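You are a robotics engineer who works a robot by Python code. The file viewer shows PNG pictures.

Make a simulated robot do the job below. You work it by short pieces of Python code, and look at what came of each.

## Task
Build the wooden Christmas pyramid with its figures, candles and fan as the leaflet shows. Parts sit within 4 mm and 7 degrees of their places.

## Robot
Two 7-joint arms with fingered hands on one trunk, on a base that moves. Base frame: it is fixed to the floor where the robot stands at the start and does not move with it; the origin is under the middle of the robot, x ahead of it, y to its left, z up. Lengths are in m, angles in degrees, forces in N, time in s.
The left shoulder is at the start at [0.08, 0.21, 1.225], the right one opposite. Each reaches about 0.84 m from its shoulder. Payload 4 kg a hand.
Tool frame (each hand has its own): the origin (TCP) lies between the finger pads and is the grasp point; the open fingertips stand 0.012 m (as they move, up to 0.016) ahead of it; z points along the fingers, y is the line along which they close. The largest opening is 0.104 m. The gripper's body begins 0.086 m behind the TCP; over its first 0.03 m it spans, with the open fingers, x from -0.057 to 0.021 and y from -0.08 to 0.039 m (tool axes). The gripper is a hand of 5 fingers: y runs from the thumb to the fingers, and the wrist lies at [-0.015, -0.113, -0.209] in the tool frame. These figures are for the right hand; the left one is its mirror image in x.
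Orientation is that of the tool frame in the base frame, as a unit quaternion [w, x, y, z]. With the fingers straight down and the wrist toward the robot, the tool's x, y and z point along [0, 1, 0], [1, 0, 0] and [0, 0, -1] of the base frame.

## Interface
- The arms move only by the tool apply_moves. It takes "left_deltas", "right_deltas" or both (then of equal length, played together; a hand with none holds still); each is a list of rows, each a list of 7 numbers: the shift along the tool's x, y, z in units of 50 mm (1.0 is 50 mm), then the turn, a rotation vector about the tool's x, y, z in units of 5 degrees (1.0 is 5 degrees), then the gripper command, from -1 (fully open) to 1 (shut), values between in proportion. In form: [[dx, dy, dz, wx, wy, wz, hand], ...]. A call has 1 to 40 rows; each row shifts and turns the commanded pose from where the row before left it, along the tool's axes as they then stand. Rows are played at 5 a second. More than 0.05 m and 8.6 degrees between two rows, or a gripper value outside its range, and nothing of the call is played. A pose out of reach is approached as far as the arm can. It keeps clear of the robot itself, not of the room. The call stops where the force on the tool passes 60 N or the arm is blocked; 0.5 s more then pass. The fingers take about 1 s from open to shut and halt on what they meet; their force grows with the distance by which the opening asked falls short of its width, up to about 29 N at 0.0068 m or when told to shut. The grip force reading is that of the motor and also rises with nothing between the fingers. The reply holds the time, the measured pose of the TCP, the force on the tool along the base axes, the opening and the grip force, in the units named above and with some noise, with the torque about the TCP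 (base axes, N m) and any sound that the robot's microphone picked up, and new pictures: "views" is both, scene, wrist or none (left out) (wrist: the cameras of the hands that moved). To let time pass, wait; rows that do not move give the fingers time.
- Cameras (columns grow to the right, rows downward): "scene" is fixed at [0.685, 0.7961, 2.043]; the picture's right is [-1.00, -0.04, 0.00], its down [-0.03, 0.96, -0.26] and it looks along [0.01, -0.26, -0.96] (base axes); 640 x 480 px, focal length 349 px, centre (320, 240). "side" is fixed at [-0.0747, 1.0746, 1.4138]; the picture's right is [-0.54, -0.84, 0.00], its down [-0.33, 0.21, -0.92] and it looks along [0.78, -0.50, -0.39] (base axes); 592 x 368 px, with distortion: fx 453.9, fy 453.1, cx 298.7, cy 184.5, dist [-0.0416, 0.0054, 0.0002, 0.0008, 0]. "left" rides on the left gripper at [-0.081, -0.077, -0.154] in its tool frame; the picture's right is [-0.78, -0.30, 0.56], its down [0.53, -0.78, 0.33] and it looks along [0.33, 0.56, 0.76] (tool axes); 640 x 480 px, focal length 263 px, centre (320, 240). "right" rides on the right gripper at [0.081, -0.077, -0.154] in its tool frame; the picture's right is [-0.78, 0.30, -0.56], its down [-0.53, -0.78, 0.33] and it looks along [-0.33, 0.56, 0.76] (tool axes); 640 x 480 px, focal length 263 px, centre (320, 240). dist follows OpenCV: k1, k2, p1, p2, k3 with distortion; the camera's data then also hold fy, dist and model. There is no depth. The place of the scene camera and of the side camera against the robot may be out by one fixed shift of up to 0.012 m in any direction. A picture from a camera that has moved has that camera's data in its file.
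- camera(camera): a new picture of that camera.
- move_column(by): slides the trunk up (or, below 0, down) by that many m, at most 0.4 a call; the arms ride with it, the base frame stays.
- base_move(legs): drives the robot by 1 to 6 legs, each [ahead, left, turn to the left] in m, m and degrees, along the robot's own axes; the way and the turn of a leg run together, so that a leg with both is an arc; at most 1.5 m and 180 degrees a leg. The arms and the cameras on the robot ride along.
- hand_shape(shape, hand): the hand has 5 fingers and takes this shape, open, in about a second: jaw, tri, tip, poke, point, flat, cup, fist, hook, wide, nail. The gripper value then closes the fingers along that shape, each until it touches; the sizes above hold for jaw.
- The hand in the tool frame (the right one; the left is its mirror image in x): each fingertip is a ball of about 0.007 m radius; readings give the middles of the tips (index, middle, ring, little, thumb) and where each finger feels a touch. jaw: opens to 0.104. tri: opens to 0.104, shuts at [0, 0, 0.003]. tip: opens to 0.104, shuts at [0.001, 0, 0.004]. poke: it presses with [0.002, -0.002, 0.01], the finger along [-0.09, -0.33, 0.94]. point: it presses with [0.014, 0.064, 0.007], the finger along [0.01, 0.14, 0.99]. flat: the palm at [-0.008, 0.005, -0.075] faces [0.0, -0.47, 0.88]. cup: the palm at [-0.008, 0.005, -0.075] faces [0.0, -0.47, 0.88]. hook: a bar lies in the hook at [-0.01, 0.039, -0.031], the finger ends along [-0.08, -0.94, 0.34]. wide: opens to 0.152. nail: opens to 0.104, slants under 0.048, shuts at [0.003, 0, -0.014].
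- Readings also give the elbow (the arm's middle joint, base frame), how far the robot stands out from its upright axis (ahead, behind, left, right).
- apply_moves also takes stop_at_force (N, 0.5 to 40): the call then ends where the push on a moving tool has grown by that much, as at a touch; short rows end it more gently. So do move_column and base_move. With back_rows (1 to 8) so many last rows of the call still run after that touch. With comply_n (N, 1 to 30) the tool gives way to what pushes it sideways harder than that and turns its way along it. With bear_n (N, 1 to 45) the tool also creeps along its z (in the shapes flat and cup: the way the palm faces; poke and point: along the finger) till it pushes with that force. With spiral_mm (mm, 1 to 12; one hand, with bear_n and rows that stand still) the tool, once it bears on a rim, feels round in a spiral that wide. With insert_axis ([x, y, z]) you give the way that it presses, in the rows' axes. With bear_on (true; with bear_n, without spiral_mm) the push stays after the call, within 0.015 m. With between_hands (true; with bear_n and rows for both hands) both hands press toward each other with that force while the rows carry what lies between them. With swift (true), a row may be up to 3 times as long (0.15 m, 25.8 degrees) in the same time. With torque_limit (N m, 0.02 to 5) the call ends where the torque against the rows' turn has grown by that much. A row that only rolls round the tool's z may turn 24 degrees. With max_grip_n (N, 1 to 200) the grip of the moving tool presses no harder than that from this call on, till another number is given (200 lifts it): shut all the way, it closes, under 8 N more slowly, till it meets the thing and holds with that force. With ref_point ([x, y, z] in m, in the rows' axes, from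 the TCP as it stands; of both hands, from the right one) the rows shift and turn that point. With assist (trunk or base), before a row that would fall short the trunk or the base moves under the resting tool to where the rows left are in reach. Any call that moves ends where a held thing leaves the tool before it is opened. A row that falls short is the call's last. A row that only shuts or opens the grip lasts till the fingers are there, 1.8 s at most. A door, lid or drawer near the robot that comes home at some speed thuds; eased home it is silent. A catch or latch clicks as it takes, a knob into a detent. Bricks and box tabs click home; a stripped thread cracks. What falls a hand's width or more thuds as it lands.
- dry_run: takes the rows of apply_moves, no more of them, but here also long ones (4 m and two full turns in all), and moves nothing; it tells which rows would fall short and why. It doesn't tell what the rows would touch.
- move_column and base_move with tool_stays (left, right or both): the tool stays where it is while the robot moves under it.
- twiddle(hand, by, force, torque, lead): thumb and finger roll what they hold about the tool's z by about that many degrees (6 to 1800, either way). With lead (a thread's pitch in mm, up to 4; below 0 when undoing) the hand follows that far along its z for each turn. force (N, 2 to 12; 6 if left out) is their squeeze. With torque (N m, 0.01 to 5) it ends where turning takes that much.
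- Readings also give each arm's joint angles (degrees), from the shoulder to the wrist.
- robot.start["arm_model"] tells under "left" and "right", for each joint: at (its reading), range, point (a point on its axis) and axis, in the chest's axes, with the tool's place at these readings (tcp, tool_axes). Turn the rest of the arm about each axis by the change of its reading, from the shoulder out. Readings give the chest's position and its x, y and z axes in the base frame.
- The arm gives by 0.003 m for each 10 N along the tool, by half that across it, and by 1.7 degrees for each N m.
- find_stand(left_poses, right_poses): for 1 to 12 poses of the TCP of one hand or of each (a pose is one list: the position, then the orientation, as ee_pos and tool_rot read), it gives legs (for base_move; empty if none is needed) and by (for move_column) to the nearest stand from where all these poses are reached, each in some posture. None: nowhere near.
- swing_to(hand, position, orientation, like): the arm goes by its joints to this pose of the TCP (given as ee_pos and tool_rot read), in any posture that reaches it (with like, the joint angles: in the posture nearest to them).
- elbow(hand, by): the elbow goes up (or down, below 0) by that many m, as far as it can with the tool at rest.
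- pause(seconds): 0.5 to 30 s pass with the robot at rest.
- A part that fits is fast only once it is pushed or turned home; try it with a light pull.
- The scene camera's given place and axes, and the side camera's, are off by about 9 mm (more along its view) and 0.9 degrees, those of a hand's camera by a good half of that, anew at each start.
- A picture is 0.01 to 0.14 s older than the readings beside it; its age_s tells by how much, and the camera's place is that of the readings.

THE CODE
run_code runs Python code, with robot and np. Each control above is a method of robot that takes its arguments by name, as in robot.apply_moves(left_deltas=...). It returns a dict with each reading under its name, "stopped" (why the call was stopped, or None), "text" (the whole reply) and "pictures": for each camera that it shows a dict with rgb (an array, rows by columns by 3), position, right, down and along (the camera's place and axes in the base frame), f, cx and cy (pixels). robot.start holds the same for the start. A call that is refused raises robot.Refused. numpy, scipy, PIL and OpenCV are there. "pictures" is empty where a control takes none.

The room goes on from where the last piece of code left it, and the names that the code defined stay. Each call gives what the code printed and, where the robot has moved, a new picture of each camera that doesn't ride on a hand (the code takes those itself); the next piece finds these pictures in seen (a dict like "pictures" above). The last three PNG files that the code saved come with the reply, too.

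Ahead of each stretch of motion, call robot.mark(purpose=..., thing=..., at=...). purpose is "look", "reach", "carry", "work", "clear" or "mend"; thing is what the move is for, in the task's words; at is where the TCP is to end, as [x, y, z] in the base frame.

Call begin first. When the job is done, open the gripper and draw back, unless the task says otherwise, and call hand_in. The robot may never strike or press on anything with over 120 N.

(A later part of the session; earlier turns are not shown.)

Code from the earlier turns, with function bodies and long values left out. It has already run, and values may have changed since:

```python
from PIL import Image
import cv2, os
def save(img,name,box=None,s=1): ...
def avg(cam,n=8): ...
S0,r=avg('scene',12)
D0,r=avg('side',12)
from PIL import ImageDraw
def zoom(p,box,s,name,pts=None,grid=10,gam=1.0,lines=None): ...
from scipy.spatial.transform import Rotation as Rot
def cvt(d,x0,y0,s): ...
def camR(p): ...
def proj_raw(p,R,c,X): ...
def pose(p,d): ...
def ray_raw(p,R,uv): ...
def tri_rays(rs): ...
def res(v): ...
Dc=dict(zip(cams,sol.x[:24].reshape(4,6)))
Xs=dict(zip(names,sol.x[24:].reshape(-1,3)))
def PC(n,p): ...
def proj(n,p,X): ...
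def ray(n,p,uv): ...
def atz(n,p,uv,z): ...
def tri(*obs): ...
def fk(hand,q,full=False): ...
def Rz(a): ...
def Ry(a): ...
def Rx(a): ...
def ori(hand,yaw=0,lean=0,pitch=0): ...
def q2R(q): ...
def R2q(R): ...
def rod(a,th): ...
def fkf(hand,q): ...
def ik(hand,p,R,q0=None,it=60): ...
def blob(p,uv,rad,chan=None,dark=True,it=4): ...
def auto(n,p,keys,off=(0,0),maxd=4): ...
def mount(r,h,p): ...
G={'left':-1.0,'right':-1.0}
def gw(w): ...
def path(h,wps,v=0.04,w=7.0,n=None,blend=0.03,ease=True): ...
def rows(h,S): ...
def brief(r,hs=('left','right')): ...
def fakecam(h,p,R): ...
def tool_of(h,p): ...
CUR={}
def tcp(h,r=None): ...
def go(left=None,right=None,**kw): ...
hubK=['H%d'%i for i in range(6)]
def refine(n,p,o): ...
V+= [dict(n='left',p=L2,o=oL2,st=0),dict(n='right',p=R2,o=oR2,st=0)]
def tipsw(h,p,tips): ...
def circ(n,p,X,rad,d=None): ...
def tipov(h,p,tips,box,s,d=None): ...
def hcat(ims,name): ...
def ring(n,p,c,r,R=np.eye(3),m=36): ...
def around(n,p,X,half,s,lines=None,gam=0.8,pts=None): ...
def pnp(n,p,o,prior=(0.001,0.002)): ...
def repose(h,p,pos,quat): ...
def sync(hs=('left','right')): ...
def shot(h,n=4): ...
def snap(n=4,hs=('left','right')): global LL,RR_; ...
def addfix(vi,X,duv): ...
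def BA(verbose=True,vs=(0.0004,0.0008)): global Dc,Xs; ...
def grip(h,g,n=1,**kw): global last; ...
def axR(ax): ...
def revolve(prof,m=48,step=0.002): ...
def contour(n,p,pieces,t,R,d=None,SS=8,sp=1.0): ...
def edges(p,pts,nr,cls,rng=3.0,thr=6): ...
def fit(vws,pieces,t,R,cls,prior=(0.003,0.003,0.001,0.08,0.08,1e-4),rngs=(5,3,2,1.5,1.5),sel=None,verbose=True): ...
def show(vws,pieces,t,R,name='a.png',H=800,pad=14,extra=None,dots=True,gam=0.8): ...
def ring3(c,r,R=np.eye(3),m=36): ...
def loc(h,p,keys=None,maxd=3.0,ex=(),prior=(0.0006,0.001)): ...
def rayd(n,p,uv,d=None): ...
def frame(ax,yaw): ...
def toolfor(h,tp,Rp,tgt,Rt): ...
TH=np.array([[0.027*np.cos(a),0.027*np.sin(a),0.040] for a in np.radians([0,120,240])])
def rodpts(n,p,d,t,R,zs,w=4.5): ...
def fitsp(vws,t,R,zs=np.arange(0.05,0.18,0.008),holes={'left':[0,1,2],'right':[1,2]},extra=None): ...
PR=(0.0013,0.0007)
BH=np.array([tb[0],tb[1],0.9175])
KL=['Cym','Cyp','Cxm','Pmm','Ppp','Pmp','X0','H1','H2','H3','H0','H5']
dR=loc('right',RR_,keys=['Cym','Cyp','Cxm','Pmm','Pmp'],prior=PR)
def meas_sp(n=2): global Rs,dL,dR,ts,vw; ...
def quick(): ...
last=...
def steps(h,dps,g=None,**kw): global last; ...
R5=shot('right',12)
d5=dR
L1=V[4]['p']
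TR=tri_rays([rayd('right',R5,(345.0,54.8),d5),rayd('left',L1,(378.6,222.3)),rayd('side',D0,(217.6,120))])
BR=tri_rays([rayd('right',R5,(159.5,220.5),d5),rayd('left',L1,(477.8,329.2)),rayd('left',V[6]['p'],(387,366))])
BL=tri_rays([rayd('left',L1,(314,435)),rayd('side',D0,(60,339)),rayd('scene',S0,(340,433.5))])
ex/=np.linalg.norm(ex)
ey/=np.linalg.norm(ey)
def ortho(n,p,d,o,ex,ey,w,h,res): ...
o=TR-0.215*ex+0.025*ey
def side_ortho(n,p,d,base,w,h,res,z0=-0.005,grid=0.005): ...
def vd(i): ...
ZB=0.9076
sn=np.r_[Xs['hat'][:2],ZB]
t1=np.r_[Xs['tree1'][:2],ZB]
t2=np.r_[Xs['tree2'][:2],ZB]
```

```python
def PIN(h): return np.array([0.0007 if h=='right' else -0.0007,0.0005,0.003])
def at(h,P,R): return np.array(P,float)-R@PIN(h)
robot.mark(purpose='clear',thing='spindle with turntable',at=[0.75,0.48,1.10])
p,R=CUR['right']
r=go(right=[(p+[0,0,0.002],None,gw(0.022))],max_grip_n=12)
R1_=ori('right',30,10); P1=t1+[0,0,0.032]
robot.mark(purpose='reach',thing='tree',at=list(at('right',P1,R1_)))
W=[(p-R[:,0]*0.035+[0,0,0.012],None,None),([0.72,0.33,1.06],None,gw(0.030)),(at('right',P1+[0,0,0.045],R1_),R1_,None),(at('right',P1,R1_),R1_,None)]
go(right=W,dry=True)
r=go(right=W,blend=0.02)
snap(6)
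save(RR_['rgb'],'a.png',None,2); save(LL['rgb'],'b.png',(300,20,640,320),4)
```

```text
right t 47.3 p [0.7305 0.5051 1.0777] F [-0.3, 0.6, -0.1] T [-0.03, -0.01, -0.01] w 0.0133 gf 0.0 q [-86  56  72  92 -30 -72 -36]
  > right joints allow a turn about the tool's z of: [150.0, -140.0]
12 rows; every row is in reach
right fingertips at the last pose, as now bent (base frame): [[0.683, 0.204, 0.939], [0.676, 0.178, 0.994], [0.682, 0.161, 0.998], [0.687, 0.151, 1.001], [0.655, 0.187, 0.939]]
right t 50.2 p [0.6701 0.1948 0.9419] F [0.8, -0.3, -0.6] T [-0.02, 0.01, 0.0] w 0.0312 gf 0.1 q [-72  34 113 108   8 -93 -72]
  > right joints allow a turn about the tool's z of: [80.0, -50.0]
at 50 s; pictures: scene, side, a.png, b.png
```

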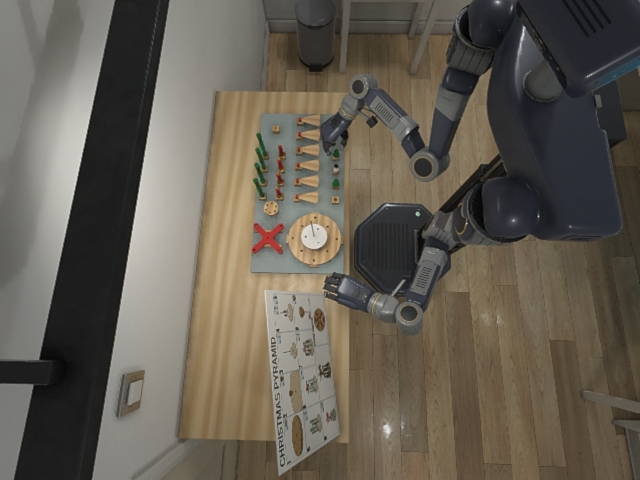

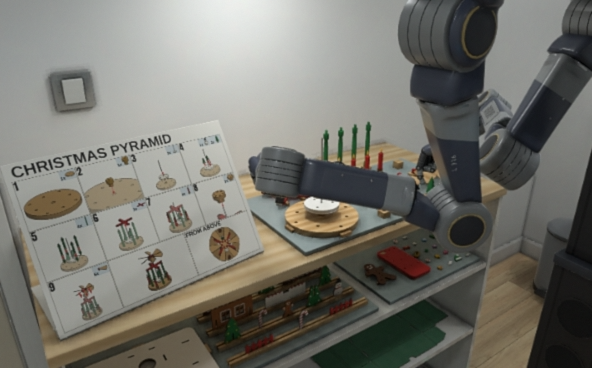

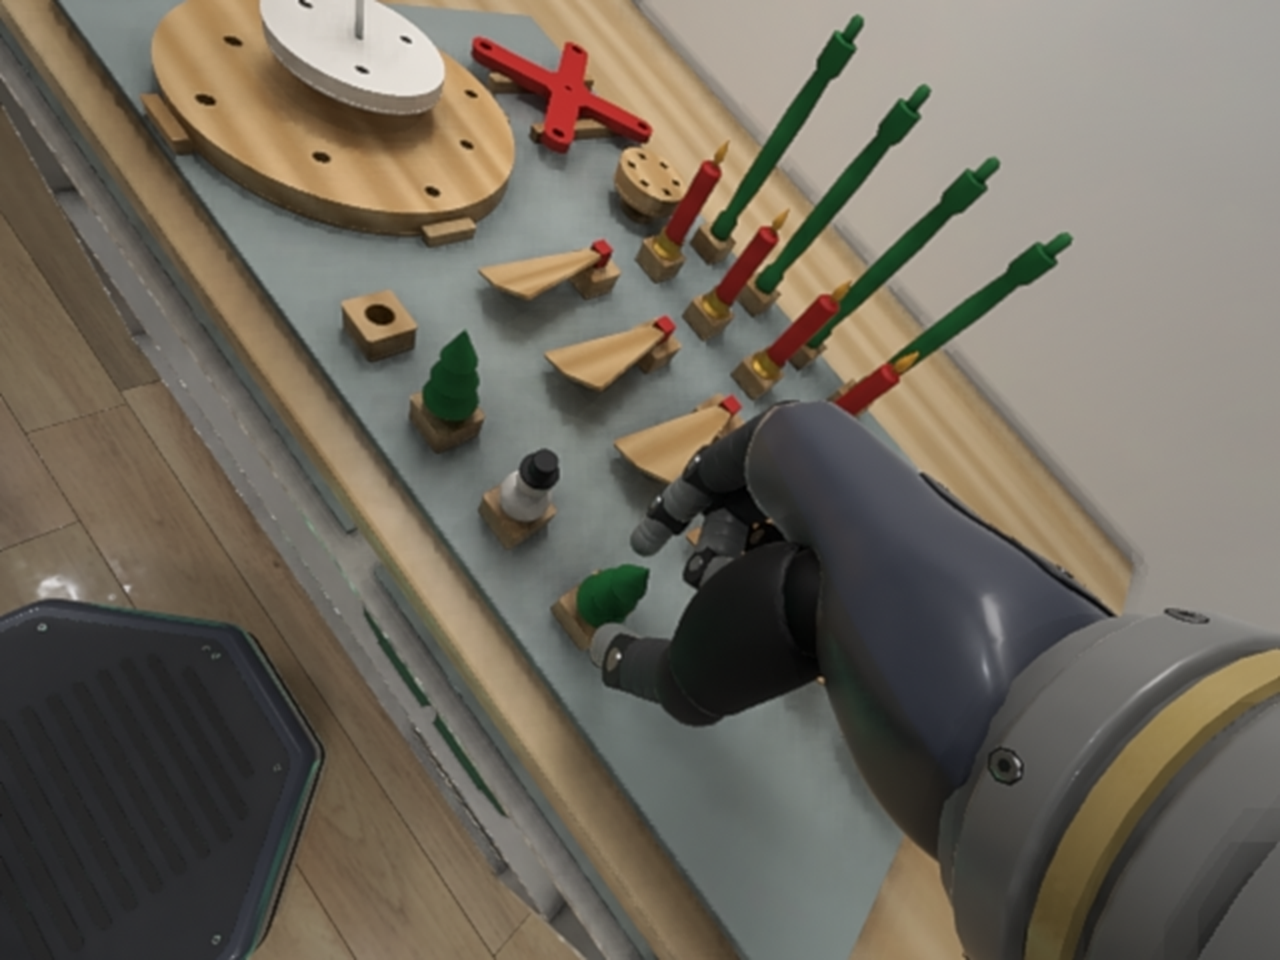

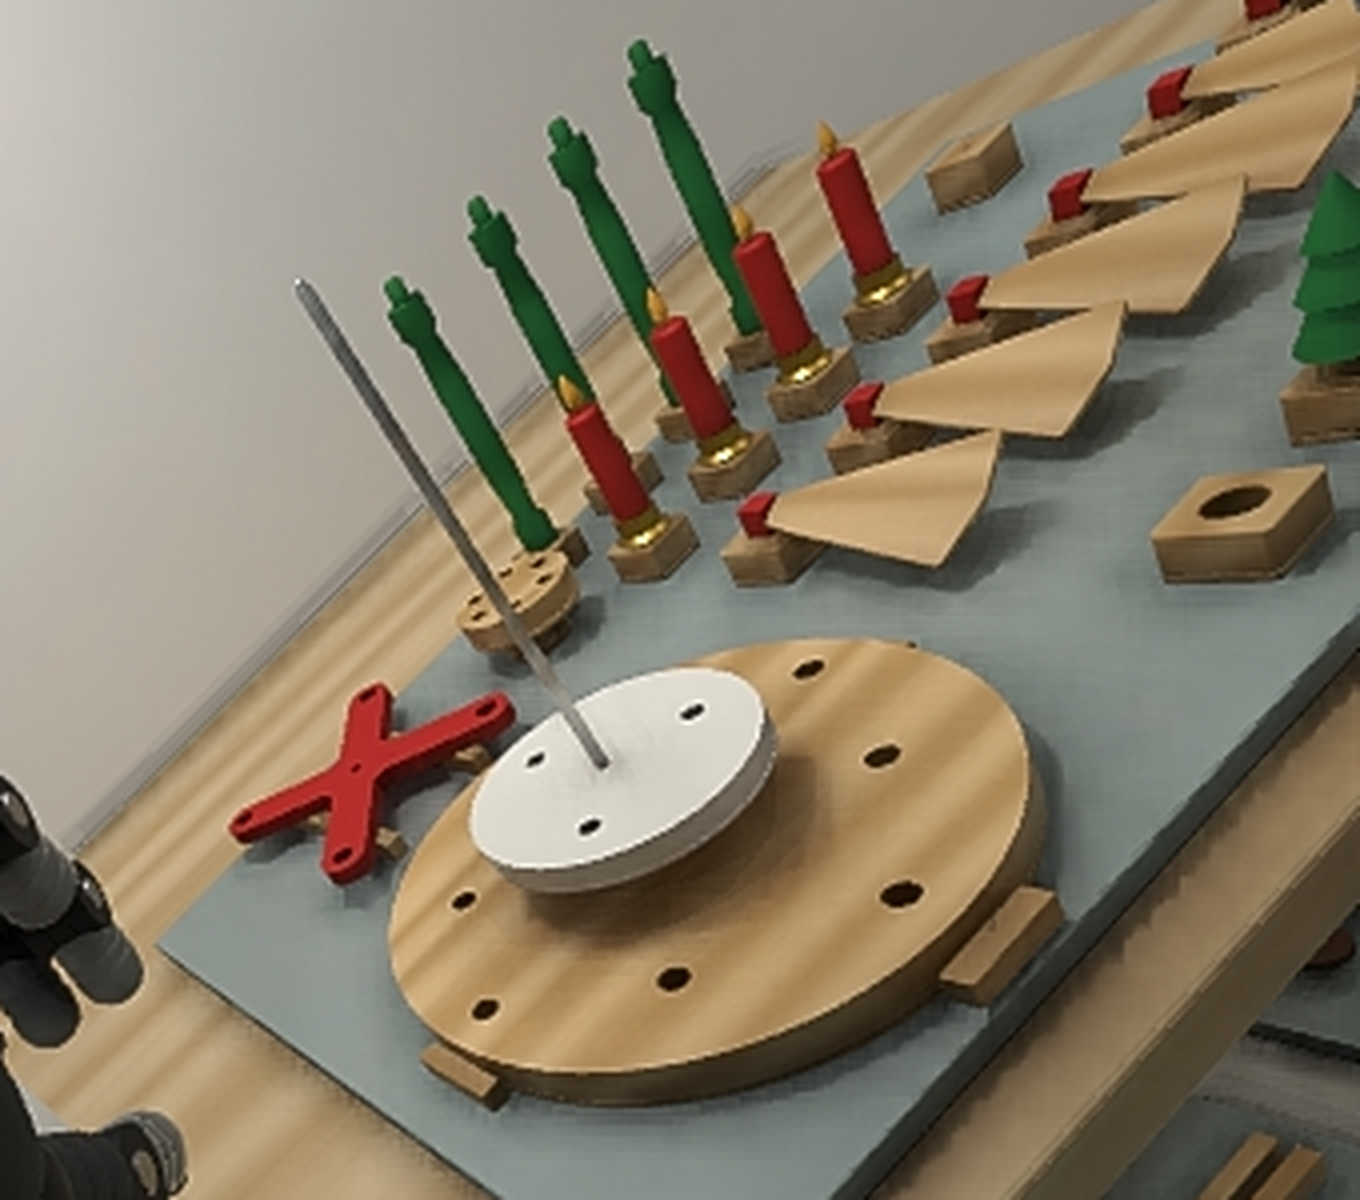

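```python
def sph(zc,r,z0,z1,n=8): return [(z,np.sqrt(max(r*r-(z-zc)**2,1e-8))) for z in np.linspace(z0,z1,n)]
treeP=revolve([(0.007,0.0115),(0.0215,0.0068),(0.0215,0.0097),(0.035,0.0047),(0.035,0.007),(0.0537,0.0002)])
snowP=revolve(sph(0.0095,0.0108,0.0,0.019)+sph(0.0255,0.0073,0.0205,0.031)+[(0.031,0.0076),(0.033,0.0076),(0.033,0.0048),(0.041,0.0048)])
dL=loc('left',LL,keys=KL,prior=PR); dR=loc('right',RR_,keys=['Cym','Cxm','Pmm','Pmp','Ppm','Cxp','X0']+hubK,prior=PR,maxd=4)
ts,Rs=fitsp([('left',LL,dL),('right',RR_,dR)],BH+[0,0,-0.020],frame([0,0,1],3.7),holes={'left':[0,1,2],'right':[0,2]})
vw=[('right',RR_,dR)]
UP=(0.003,0.003,0.0003,0.003,0.003,1e-4)
tt2,_=fit(vw,treeP,t2,np.eye(3),'green',prior=UP); im2=show(vw,treeP,tt2,np.eye(3),None,H=600)
tsn,_=fit(vw,snowP,sn,np.eye(3),'any',prior=UP,rngs=(2,1.5,1.5)); im3=show(vw,snowP,tsn,np.eye(3),None,H=600)
tt1,_=fit(vw,treeP,t1,np.eye(3),'green',prior=UP); im1=show(vw,treeP,tt1,np.eye(3),None,H=600)
hcat([im1,im3,im2],'a.png')
def truetool(h,p,d):
    t,Rt=tool_of(h,p)
    if d is None: return t,Rt
    R,c=pose(p,Dc[h]+d); R0_,c0=pose(p,Dc[h]); G_=R@R0_.T; return c+G_@(t-c0),G_@Rt
pt,Rt=truetool('right',RR_,dR); print('pinch target in tool',Rt.T@(tt1+[0,0,0.032]-pt),np.array(last['right_fingertips'])[[0,4]])
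```

```text
left loc ['Cym', 'Cyp', 'Cxm', 'Pmm', 'Ppp', 'Pmp', 'X0', 'H1'] rms 0.17 tcp shift mm [-1.39 -0.72  2.19] rot [0.01 0.01 0.01]
right loc ['Cym', 'Cxm', 'Pmm', 'Pmp', 'Ppm', 'Cxp', 'X0', 'H0', 'H1', 'H2', 'H3', 'H4'] rms 0.11 tcp shift mm [-0.18 -1.02  0.31] rot [-0.02 -0.03  0.  ]
spindle tip [0.7307 0.5031 0.8975] top [0.7361 0.502  1.0974] tilt [ 1.54 -0.32] yaw 4.3 sd [0.22 0.17 0.09] n [(3, 15), (2, 1)] res 2.8 0.54
fit t [0.666  0.3065 0.9076] tilt(deg x,y) [-0.06 -0.04] yaw -0.00 sd [0.18 0.2  0.3 ] [0.16 0.16 0.01] n [104] bias [0.14]
fit t [0.6668 0.2512 0.9076] tilt(deg x,y) [0.01 0.04] yaw -0.00 sd [0.18 0.12 0.3 ] [0.16 0.16 0.01] n [91] bias [0.16]
fit t [0.6682 0.1963 0.9076] tilt(deg x,y) [-0.08 -0.01] yaw -0.00 sd [0.19 0.1  0.3 ] [0.15 0.17 0.01] n [94] bias [0.16]
pinch target in tool [ 0.0025 -0.0003  0.0031] [[ 0.0013  0.022   0.0042]
 [ 0.0002 -0.0236  0.0036]]
at 50 s; pictures: a.png
```

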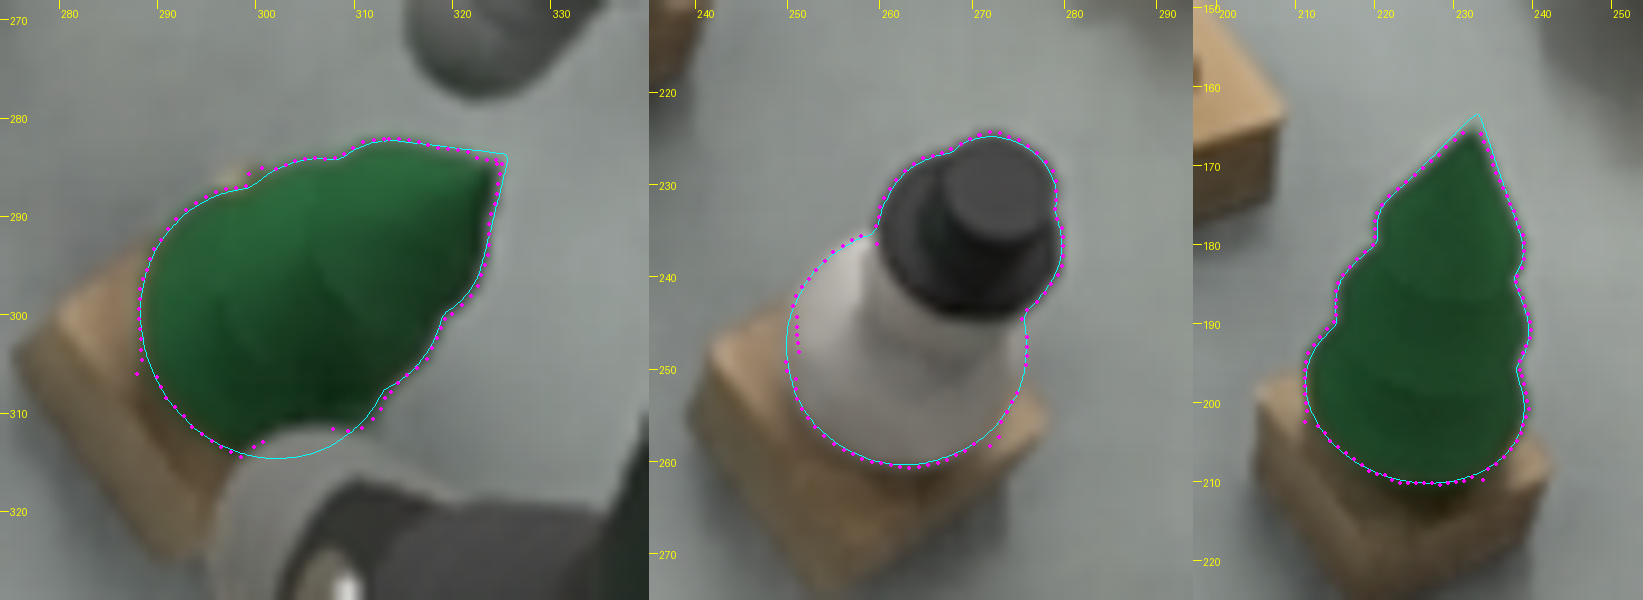

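```python
treeP=revolve([(0.007,0.0116),(0.0215,0.0069),(0.0215,0.0098),(0.035,0.0048),(0.035,0.0071),(0.0530,0.0002)])
def pinch(h,dtool,gmid,N):
    global last
    r=robot.apply_moves(**{h+'_deltas':[[*map(float,np.array(dtool)/0.05),0,0,0,gmid],[0,0,0,0,0,0,gmid],[0,0,0,0,0,0,1.0]]},max_grip_n=N); last=r; G[h]=1.0; sync(); brief(r,[h]); print('  tips',np.array(r[h+'_fingertips'])[[0,4]].tolist()); return r
r=pinch('right',[0.0018,-0.0003,0],gw(0.022),10)
robot.mark(purpose='carry',thing='tree',at=[0.758,0.505,0.972])
p,R=CUR['right']
r=go(right=[(p+[0,0,0.014],None,None),(p+[0.005,0,0.035],None,None)],v=0.010,blend=0.005)
snap(4,('right',)); dR=loc('right',RR_,keys=['Cym','Cxm','Pmm','Pmp','Ppm','Cxp','X0']+hubK,prior=PR,maxd=4)
pt,Rt=truetool('right',RR_,dR); vw=[('right',RR_,dR)]
tp,Rp=fit(vw,treeP,pt+Rt@PIN('right')-[0,0,0.032],np.eye(3),'green',prior=(0.002,0.002,0.001,0.06,0.06,1e-4)); show(vw,treeP,tp,Rp,pad=30)
```

```text
right t 51.6 p [0.6687 0.1944 0.9429] F [0.0, 0.8, -0.5] T [0.01, 0.02, 0.0] w 0.0176 gf 4.8 q [-73  34 113 109   7 -92 -72]
  > left_mean force: [-0.22, 0.19, -0.29]
  > right_mean force: [0.04, 0.06, -0.15]
  > right_touch: [[0.0018, 0.0083, 0.0057], -, -, -, [0.002, -0.0093, 0.0039]]
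  > right joints allow a turn about the tool's z of: [80.0, -50.0]
  tips [[0.0009, 0.0127, 0.0031], [0.0003, -0.015, 0.0017]]
right t 53.1 p [0.673  0.1952 0.9777] F [0.2, -0.1, 0.7] T [0.01, -0.04, 0.01] w 0.0129 gf 8.0 q [-68  35 106 113   5 -98 -68]
  > right_touch: [[0.0015, 0.0088, 0.0049], -, -, -, [0.0022, -0.0079, 0.0042]]
  > right joints allow a turn about the tool's z of: [240.0, -30.0]
right loc ['Cym', 'Cxm', 'Pmm', 'Pmp', 'Ppm', 'Cxp', 'X0', 'H0', 'H1', 'H2', 'H3', 'H4', 'H5'] rms 0.12 tcp shift mm [ 0.6  -0.73  0.51] rot [ 0.    0.04 -0.04]
fit t [0.6721 0.1958 0.9432] tilt(deg x,y) [-0.4   1.33] yaw 0.00 sd [0.5  0.21 0.97] [0.36 0.61 0.01] n [75] bias [0.07]
at 53 s; pictures: scene, side, a.png
```

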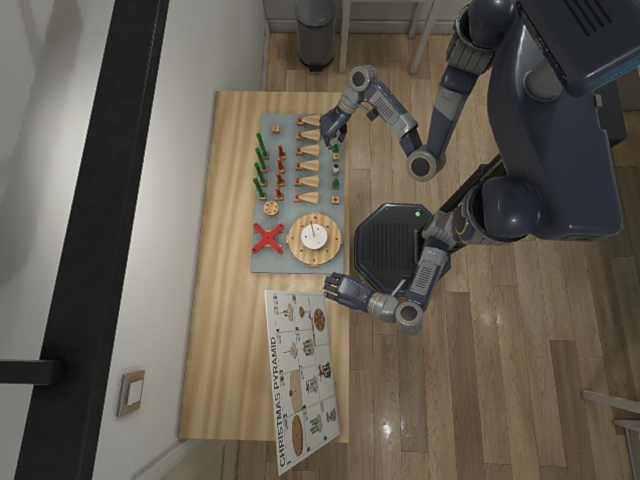

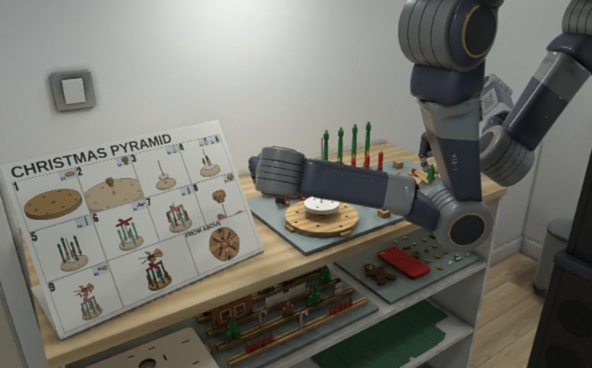

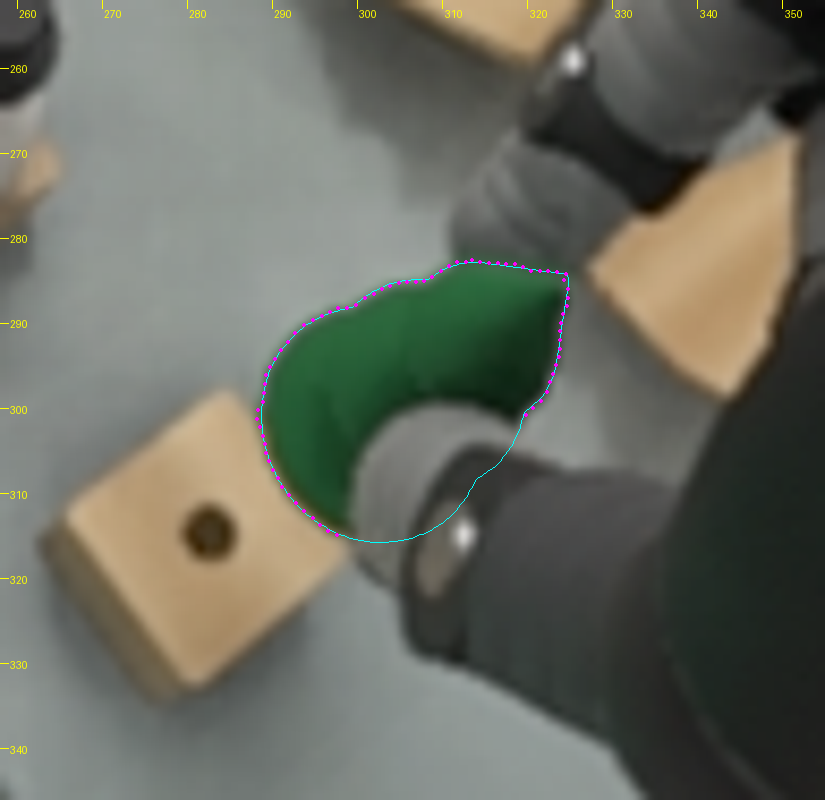

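```python
def carry_pose(h,tp,Rp,d,pic,tgt,Rh_nom,tilt_to=(0,0,1),fix=1.0):
    """hand pose (in reading terms) that puts the held part's origin at tgt, upright, with the hand near Rh_nom"""
    pt,Rt=truetool(h,pic,d); a=Rt.T@Rp[:,2]; o=Rt.T@(tp-pt)
    aw=Rh_nom@a; w_=np.array(tilt_to,float)/np.linalg.norm(tilt_to); v=np.cross(aw,w_); s=np.linalg.norm(v)
    R=(rod(v/s,fix*np.arcsin(s)) if s>1e-9 else np.eye(3))@Rh_nom
    return np.array(tgt)-R@o+(CUR[h][0]-pt),R
hole=ts+Rs@TH[0]; print(hole)
pT,RT=carry_pose('right',tp,Rp,dR,RR_,hole+[0,0,0.014],ori('right',62,10),Rs[:,2])
W=[([0.73,0.24,0.995],None,None),([0.765,0.40,0.995],RT,None),(pT+[0.002,-0.02,0.004],None,None),(pT,RT,None)]
go(right=W,dry=True,v=0.035)
r=go(right=W,v=0.035,blend=0.025)
snap(6)
def both(KR=('Cym','Cyp','Cxm','Pmm','Pmp','Ppp','Ppm','Cxp'),KL_=None):
    global dL,dR,vw
    dL=loc('left',LL,keys=KL_ or KL,prior=PR); dR=loc('right',RR_,keys=list(KR),prior=PR); vw=[('left',LL,dL),('right',RR_,dR)]
both()
tp,Rp=fit(vw,treeP,hole+[0,0,0.014],np.eye(3),'green',prior=(0.003,0.003,0.002,0.06,0.06,1e-4)); show(vw,treeP,tp,Rp,pad=30,extra=[ring3(hole,0.003)])
```

```text
[0.7587 0.5049 0.9367]
11 rows; every row is in reach
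right fingertips at the last pose, as now bent (base frame): [[0.766, 0.518, 0.982], [0.78, 0.494, 1.041], [0.794, 0.484, 1.044], [0.805, 0.477, 1.046], [0.754, 0.494, 0.982]]
right t 55.9 p [0.7606 0.5055 0.9861] F [-0.2, -0.1, -0.1] T [-0.01, -0.02, -0.01] w 0.0114 gf 10.0 q [-62  54  70  64 -12 -80 -57]
  > right_touch: [[0.0014, 0.008, 0.0055], -, -, -, [0.0017, -0.0087, 0.0035]]
  > right joints allow a turn about the tool's z of: [130.0, -60.0]
left loc ['Cym', 'Cyp', 'Cxm', 'Pmm', 'Ppp', 'Pmp', 'X0'] rms 0.14 tcp shift mm [-1.36 -0.65  2.29] rot [ 0.01  0.01 -0.02]
right loc ['Cym', 'Cyp', 'Cxm', 'Pmm', 'Pmp'] rms 0.14 tcp shift mm [-0.12 -1.13 -0.12] rot [ 0.   -0.    0.02]
fit t [0.7569 0.5052 0.9504] tilt(deg x,y) [1.92 0.99] yaw -0.02 sd [0.29 0.18 0.21] [0.35 0.55 0.01] n [86, 72] bias [-0.01 -0.02]
at 56 s; pictures: scene, side, a.png
```

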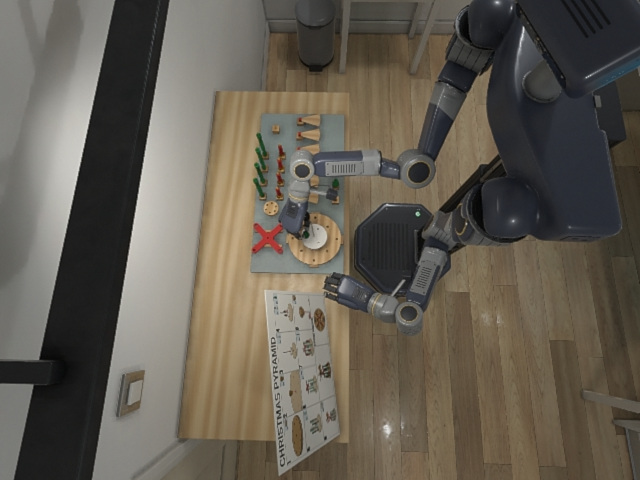

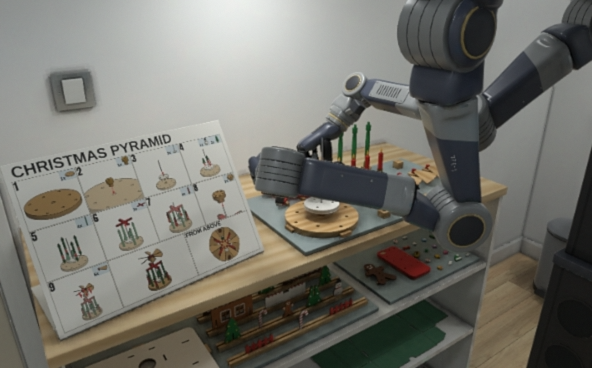

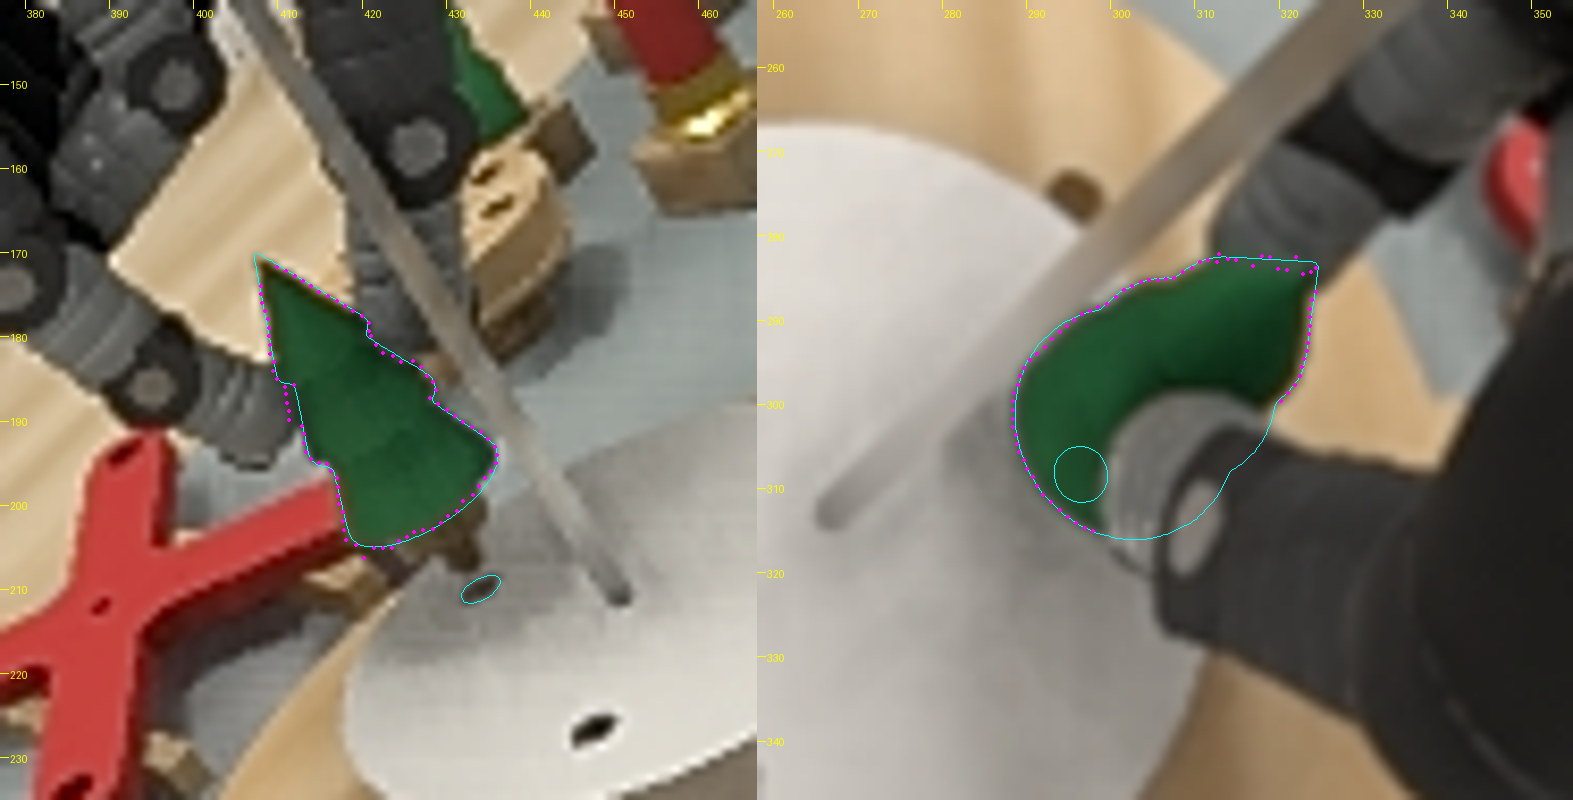

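```python
ts,Rs=fitsp(vw,ts,Rs,zs=np.arange(0.045,0.075,0.005),holes={'left':[0,1,2],'right':[1,2]})
hole=ts+Rs@TH[0]; print(hole)
PEG=0.007
e=hole+[0,0,0.002]-(tp-Rp[:,2]*PEG); print(e)
r=steps('right',[e/2,e/2])
snap(4); both()
tp,Rp=fit(vw,treeP,tp+e,Rp,'green',prior=(0.003,0.003,0.002,0.06,0.06,1e-4),rngs=(3,2,1.5)); print('err',(tp-Rp[:,2]*PEG-hole)*1000)
around('left',LL,hole,16,25,gam=0.6).save('a.png')
```

```text
spindle tip [0.7379 0.5032 0.9006] top [0.7062 0.5012 1.098 ] tilt [-9.08 -0.57] yaw 3.9 sd [0.68 0.37 0.35] n [(3, 3), (2, 1)] res 5.3 1.85
[0.7582 0.5046 0.9443]
[ 0.0015 -0.0005  0.0029]
right t 56.5 p [0.7626 0.506  0.9872] F [-0.1, -0.3, 1.0] T [0.0, 0.0, -0.02] w 0.0114 gf 9.7 q [-62  55  70  64 -12 -80 -57]
  > right_touch: [[0.0014, 0.0078, 0.005], -, -, -, [0.0021, -0.0082, 0.0042]]
  > right joints allow a turn about the tool's z of: [130.0, -60.0]
left loc ['Cym', 'Cyp', 'Cxm', 'Pmm', 'Ppp', 'Pmp', 'X0'] rms 0.12 tcp shift mm [-1.08 -0.74  2.11] rot [ 0.01  0.   -0.04]
right loc ['Cym', 'Cyp', 'Cxm', 'Pmm', 'Pmp', 'Ppp'] rms 0.26 tcp shift mm [-0.52 -1.17  0.74] rot [ 0.01  0.01 -0.05]
fit t [0.7583 0.5059 0.9525] tilt(deg x,y) [2.3  0.37] yaw 0.01 sd [0.27 0.17 0.22] [0.33 0.53 0.01] n [84, 74] bias [-0.04 -0.04]
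err [-0.2108  1.2716  1.1431]
at 57 s; pictures: scene, side, a.png
```

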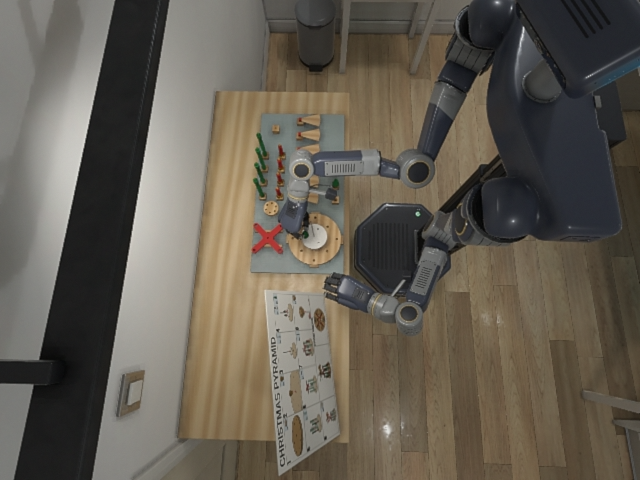

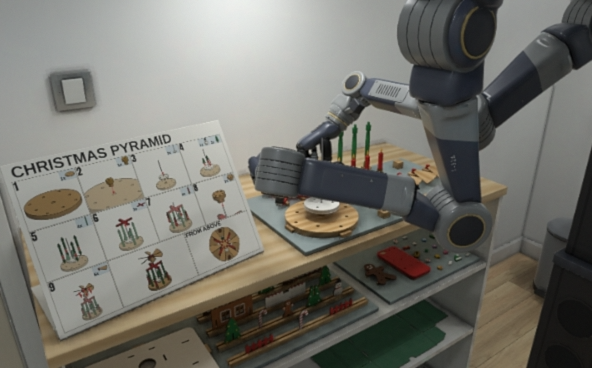

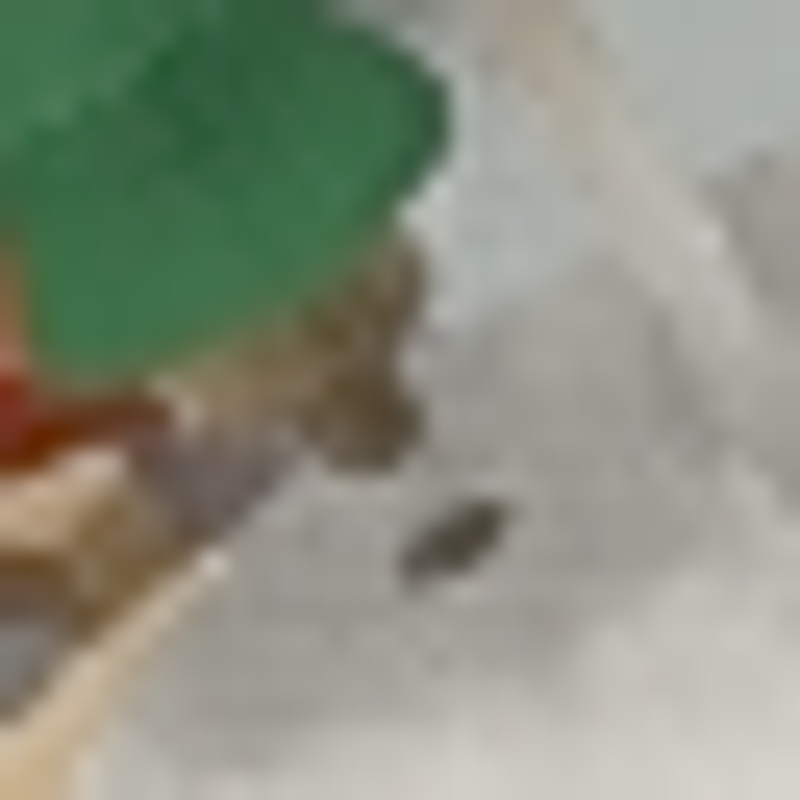

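```python
ts=np.array([0.7307,0.5031,0.8975]); Rs=frame([0.0269,-0.0056,1],4.3)
def holepos(n,p,d,X,rad=4.2):
    uv=proj_raw(p,*pose(p,Dc[n]+d),X); b_=blob(p,uv,rad); c,v=rayd(n,p,b_,d); return c+v*(X[2]-c[2])/v[2]
for i in range(3): print(ts+Rs@TH[i],holepos('left',LL,dL,ts+Rs@TH[i]))
hole=(ts+Rs@TH[0]+holepos('left',LL,dL,ts+Rs@TH[0]))/2
e=hole+[0,0,0.002]-(tp-Rp[:,2]*PEG); print(e); assert np.linalg.norm(e[:2])<0.003
r=steps('right',[e/2,e/2])
snap(4); both()
tp,Rp=fit(vw,treeP,tp+e,Rp,'green',prior=(0.003,0.003,0.002,0.06,0.06,1e-4),rngs=(3,2,1.5)); print('err',(tp-Rp[:,2]*PEG-hole)*1000)
around('left',LL,hole,16,25,gam=0.6).save('a.png')
```

```text
[0.7587 0.5049 0.9368] [0.7629 0.5026 0.9368]
[0.7166 0.5252 0.938 ] [0.7164 0.5252 0.938 ]
[0.7201 0.4785 0.9377] [0.7199 0.4785 0.9377]
[ 0.0028 -0.0021 -0.0067]
Traceback (most recent call last):
  File "code56", line 7, in <module>
    e=hole+[0,0,0.002]-(tp-Rp[:,2]*PEG); print(e); assert np.linalg.norm(e[:2])<0.003
                                                          ^^^^^^^^^^^^^^^^^^^^^^^^^^^
AssertionError
at 57 s; pictures: none, as the robot has not moved
```

```python
hole=ts+Rs@TH[0]-[0.0002,0,0]
e=hole+[0,0,0.002]-(tp-Rp[:,2]*PEG); print(e); assert np.linalg.norm(e[:2])<0.003
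r=steps('right',[e/2,e/2])
snap(4); both()
tp,Rp=fit(vw,treeP,tp+e,Rp,'green',prior=(0.003,0.003,0.002,0.06,0.06,1e-4),rngs=(3,2,1.5)); print('err',(tp-Rp[:,2]*PEG-hole)*1000)
around('left',LL,hole,16,25,gam=0.6).save('a.png')
```

```text
[ 0.0005 -0.0009 -0.0067]
right t 57.4 p [0.7631 0.5031 0.9809] F [0.1, -0.6, -0.1] T [0.0, -0.02, 0.02] w 0.0114 gf 10.2 q [-62  54  70  63 -11 -79 -57]
  > right_touch: [[0.0012, 0.0076, 0.0046], -, -, -, [0.0018, -0.0081, 0.0034]]
  > right joints allow a turn about the tool's z of: [130.0, -60.0]
left loc ['Cym', 'Cyp', 'Cxm', 'Pmm', 'Ppp', 'Pmp', 'X0'] rms 0.11 tcp shift mm [-1.17 -0.7   2.19] rot [ 0.01 -0.01 -0.04]
right loc ['Cym', 'Cyp', 'Cxm', 'Pmm', 'Pmp'] rms 0.15 tcp shift mm [-0.75  0.6   0.66] rot [ 0.01 -0.   -0.02]
fit t [0.7585 0.5048 0.9461] tilt(deg x,y) [2.41 0.35] yaw 0.01 sd [0.26 0.16 0.2 ] [0.33 0.52 0.01] n [84, 74] bias [-0.03 -0.07]
err [-0.2943 -0.1505  2.3399]
at 57 s; pictures: scene, side, a.png
```

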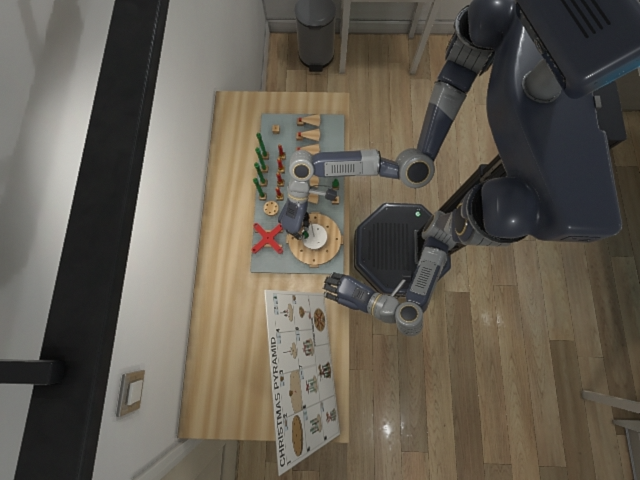

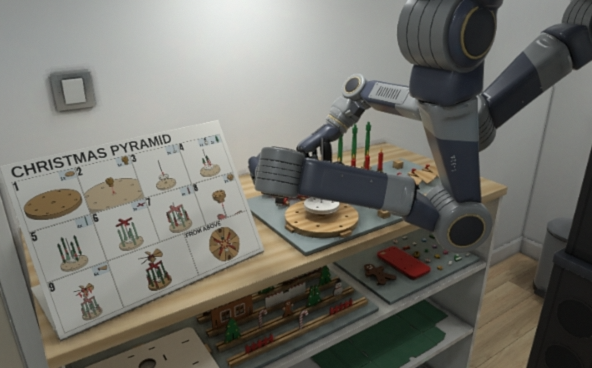

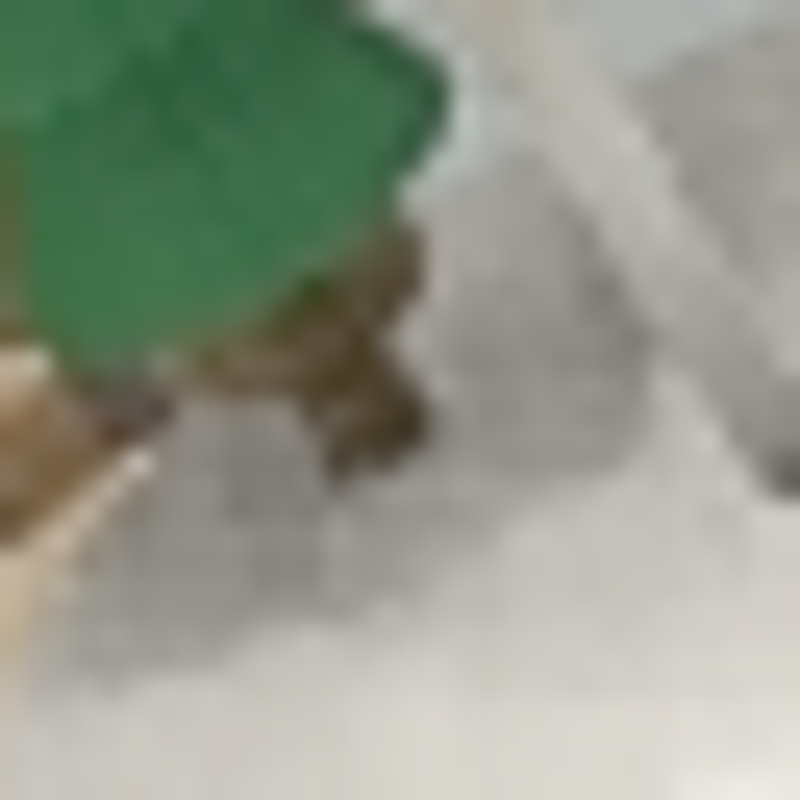

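```python
r=steps('right',[[0.0002,0.0001,-0.002]]+[[0,0,-0.0016]]*6,stop_at_force=4)
snap(4); both()
tp,Rp=fit(vw,treeP,hole+[0,0,0.0005],Rp,'green',prior=(0.003,0.003,0.003,0.06,0.06,1e-4)); print('err',(tp-hole)*1000)
for i in (1,2): print(ts+Rs@TH[i],holepos('left',LL,dL,ts+Rs@TH[i]))
show(vw,treeP,tp,Rp,pad=30,dots=False)
```

```text
right t 59.1 p [0.7647 0.5058 0.9696] F [0.7, -0.6, 3.1] T [0.01, 0.0, 0.02] w 0.0115 gf 10.1 q [-61  54  71  61 -12 -77 -58]
  > right_touch: [[0.0008, 0.0081, 0.0047], -, -, -, [0.0022, -0.0086, 0.004]]
  > right joints allow a turn about the tool's z of: [120.0, -50.0]
left loc ['Cym', 'Cyp', 'Cxm', 'Pmm', 'Ppp', 'Pmp', 'X0'] rms 0.07 tcp shift mm [-1.11 -0.76  2.14] rot [ 0.01  0.   -0.02]
right loc ['Cym', 'Cyp', 'Cxm', 'Pmm', 'Pmp'] rms 0.15 tcp shift mm [-0.71 -1.25  1.8 ] rot [ 0.01  0.   -0.03]
fit t [0.7606 0.5055 0.936 ] tilt(deg x,y) [1.88 0.8 ] yaw -0.01 sd [0.28 0.18 0.2 ] [0.34 0.53 0.01] n [84, 73] bias [-0.02  0.02]
err [ 2.0631  0.5614 -0.7351]
[0.7166 0.5252 0.938 ] [0.7194 0.5243 0.938 ]
[0.7201 0.4785 0.9377] [0.7239 0.4773 0.9377]
at 59 s; pictures: scene, side, a.png
```

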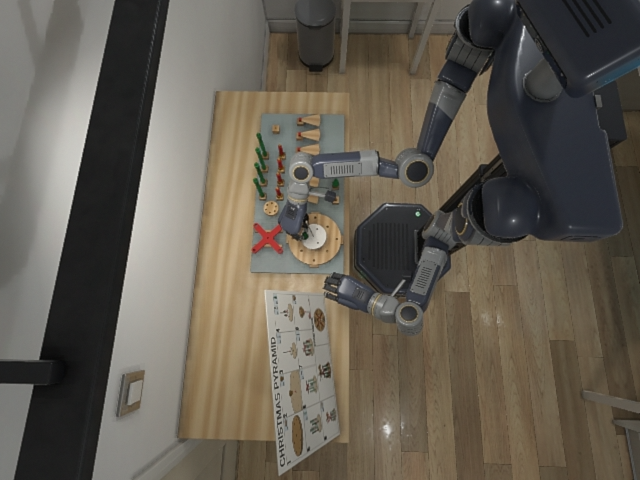

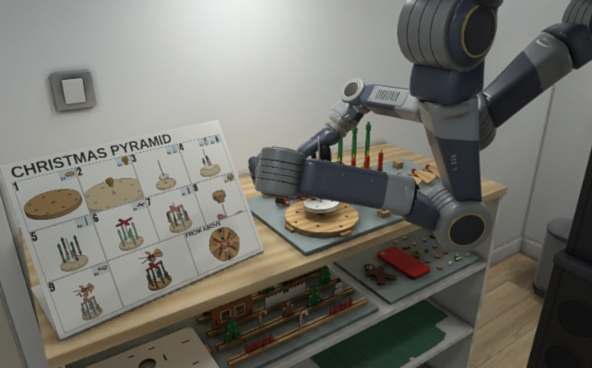

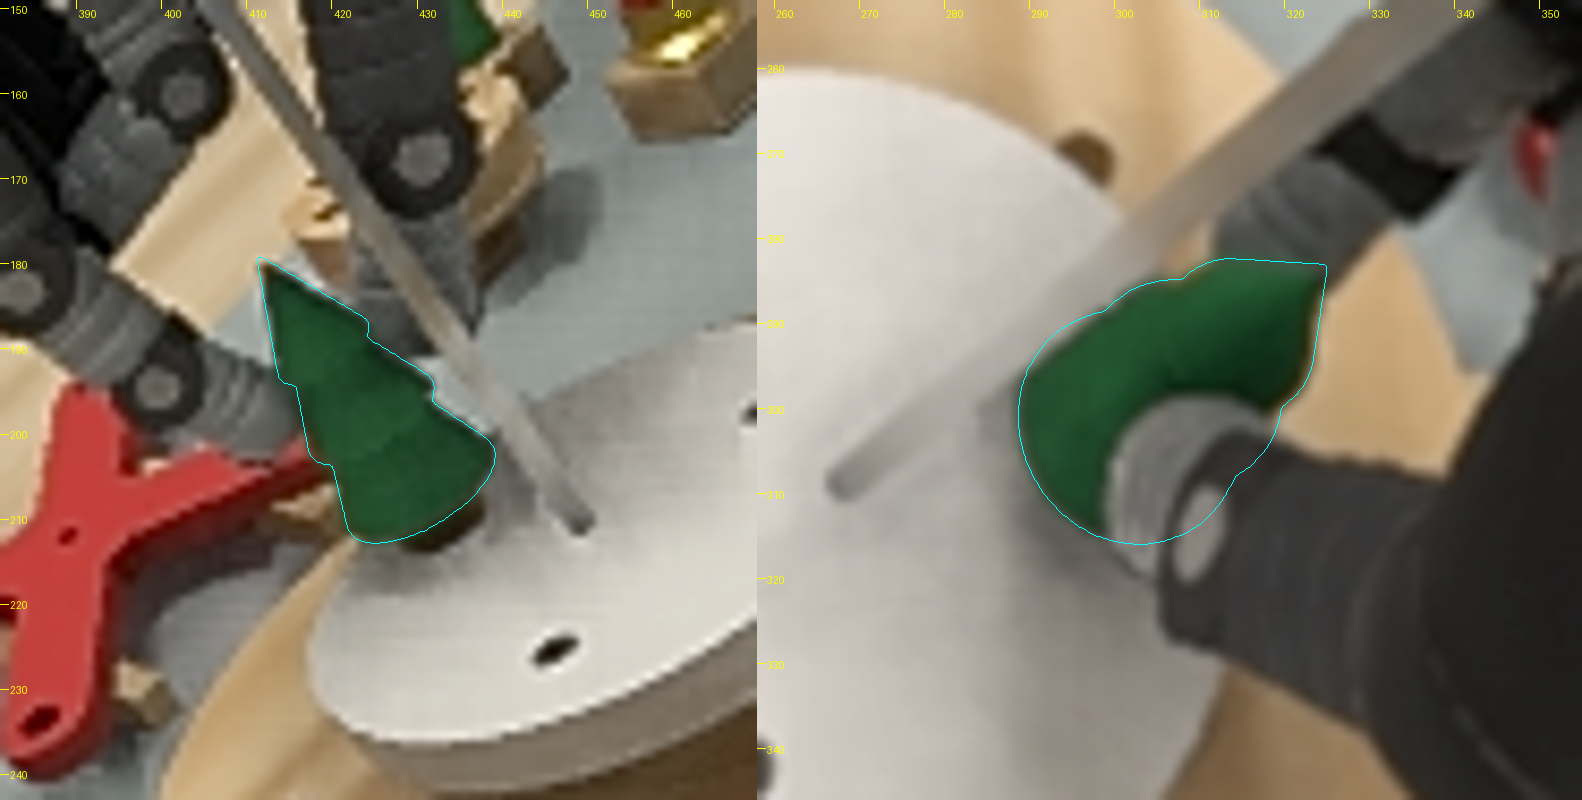

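```python
robot.mark(purpose='clear',thing='tree',at=[0.785,0.49,1.0])
p,R=CUR['right']
r=go(right=[(p+[0,0,0.001],None,gw(0.030))],hold=1)
p,R=CUR['right']
R1_=ori('right',20,10); P1=tsn+[0,0,0.013]
robot.mark(purpose='reach',thing='snowman',at=list(at('right',P1,R1_)))
xh=R[:,0]*[1,1,0]
W=[(p-xh*0.02+[0,0,0.03],None,None),([0.765,0.40,1.01],None,gw(0.034)),(at('right',P1+[0.005,0,0.06],R1_),R1_,None),(at('right',P1+[0,0,0.035],R1_),R1_,None),(at('right',P1,R1_),R1_,None)]
go(right=W,dry=True,v=0.035)
r=go(right=W,blend=0.015,v=0.035)
snap(6)
both(['Cym','Cxm','Pmm','Pmp','Ppm','Cxp','X0']+hubK)
ts,Rs=fitsp(vw[:1],ts,frame([0.05,-0.005,1],4.3),holes={'left':[1,2]})
v1=[vw[1]]
tsn,_=fit(v1,snowP,tsn,np.eye(3),'any',prior=UP,rngs=(2,1.5,1.5)); im=show(v1,snowP,tsn,np.eye(3),None,H=800,pad=25)
pt,Rt=truetool('right',RR_,dR); print('pinch target in tool',Rt.T@(tsn+[0,0,0.013]-pt),np.array(last['right_fingertips'])[[0,4]])
hcat([im,zoom(LL,(360,80,520,260),4.5,None)],'a.png')
```

```text
right t 59.9 p [0.7633 0.5054 0.9699] F [0.4, -0.7, 0.4] T [0.04, -0.01, 0.01] w 0.0193 gf 0.1 q [-61  54  71  61 -12 -77 -58]
  > right joints allow a turn about the tool's z of: [120.0, -50.0]
13 rows; every row is in reach
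right fingertips at the last pose, as now bent (base frame): [[0.687, 0.256, 0.92], [0.669, 0.229, 0.977], [0.673, 0.213, 0.981], [0.677, 0.201, 0.985], [0.646, 0.241, 0.921]]
right t 63.3 p [0.6678 0.2496 0.9238] F [-1.0, 0.4, -0.2] T [-0.03, -0.02, 0.02] w 0.034 gf 0.1 q [-93  39 124 110   5 -73 -59]
  > right joints allow a turn about the tool's z of: [60.0, -80.0]
left loc ['Cym', 'Cyp', 'Cxm', 'Pmm', 'Ppp', 'Pmp', 'X0', 'H1'] rms 0.16 tcp shift mm [-1.28 -0.77  2.26] rot [0.01 0.01 0.  ]
right loc ['Cym', 'Cxm', 'Pmm', 'Pmp', 'Ppm', 'Cxp', 'X0', 'H0', 'H1', 'H2', 'H3', 'H4'] rms 0.11 tcp shift mm [-0.88 -1.72  0.8 ] rot [ 0.02  0.01 -0.03]
spindle tip [0.7316 0.5024 0.8967] top [0.7376 0.5028 1.0966] tilt [1.71 0.12] yaw 5.7 sd [2.91 2.05 1.87] n [(2, 13)] res 1.2 0.3
fit t [0.6669 0.2512 0.9076] tilt(deg x,y) [0.05 0.13] yaw -0.00 sd [0.2 0.1 0.3] [0.15 0.16 0.01] n [100] bias [0.22]
pinch target in tool [0.0024 0.0011 0.0044] [[ 0.0006  0.0251  0.0037]
 [-0.0004 -0.0247  0.0027]]
at 63 s; pictures: scene, side, a.png
```

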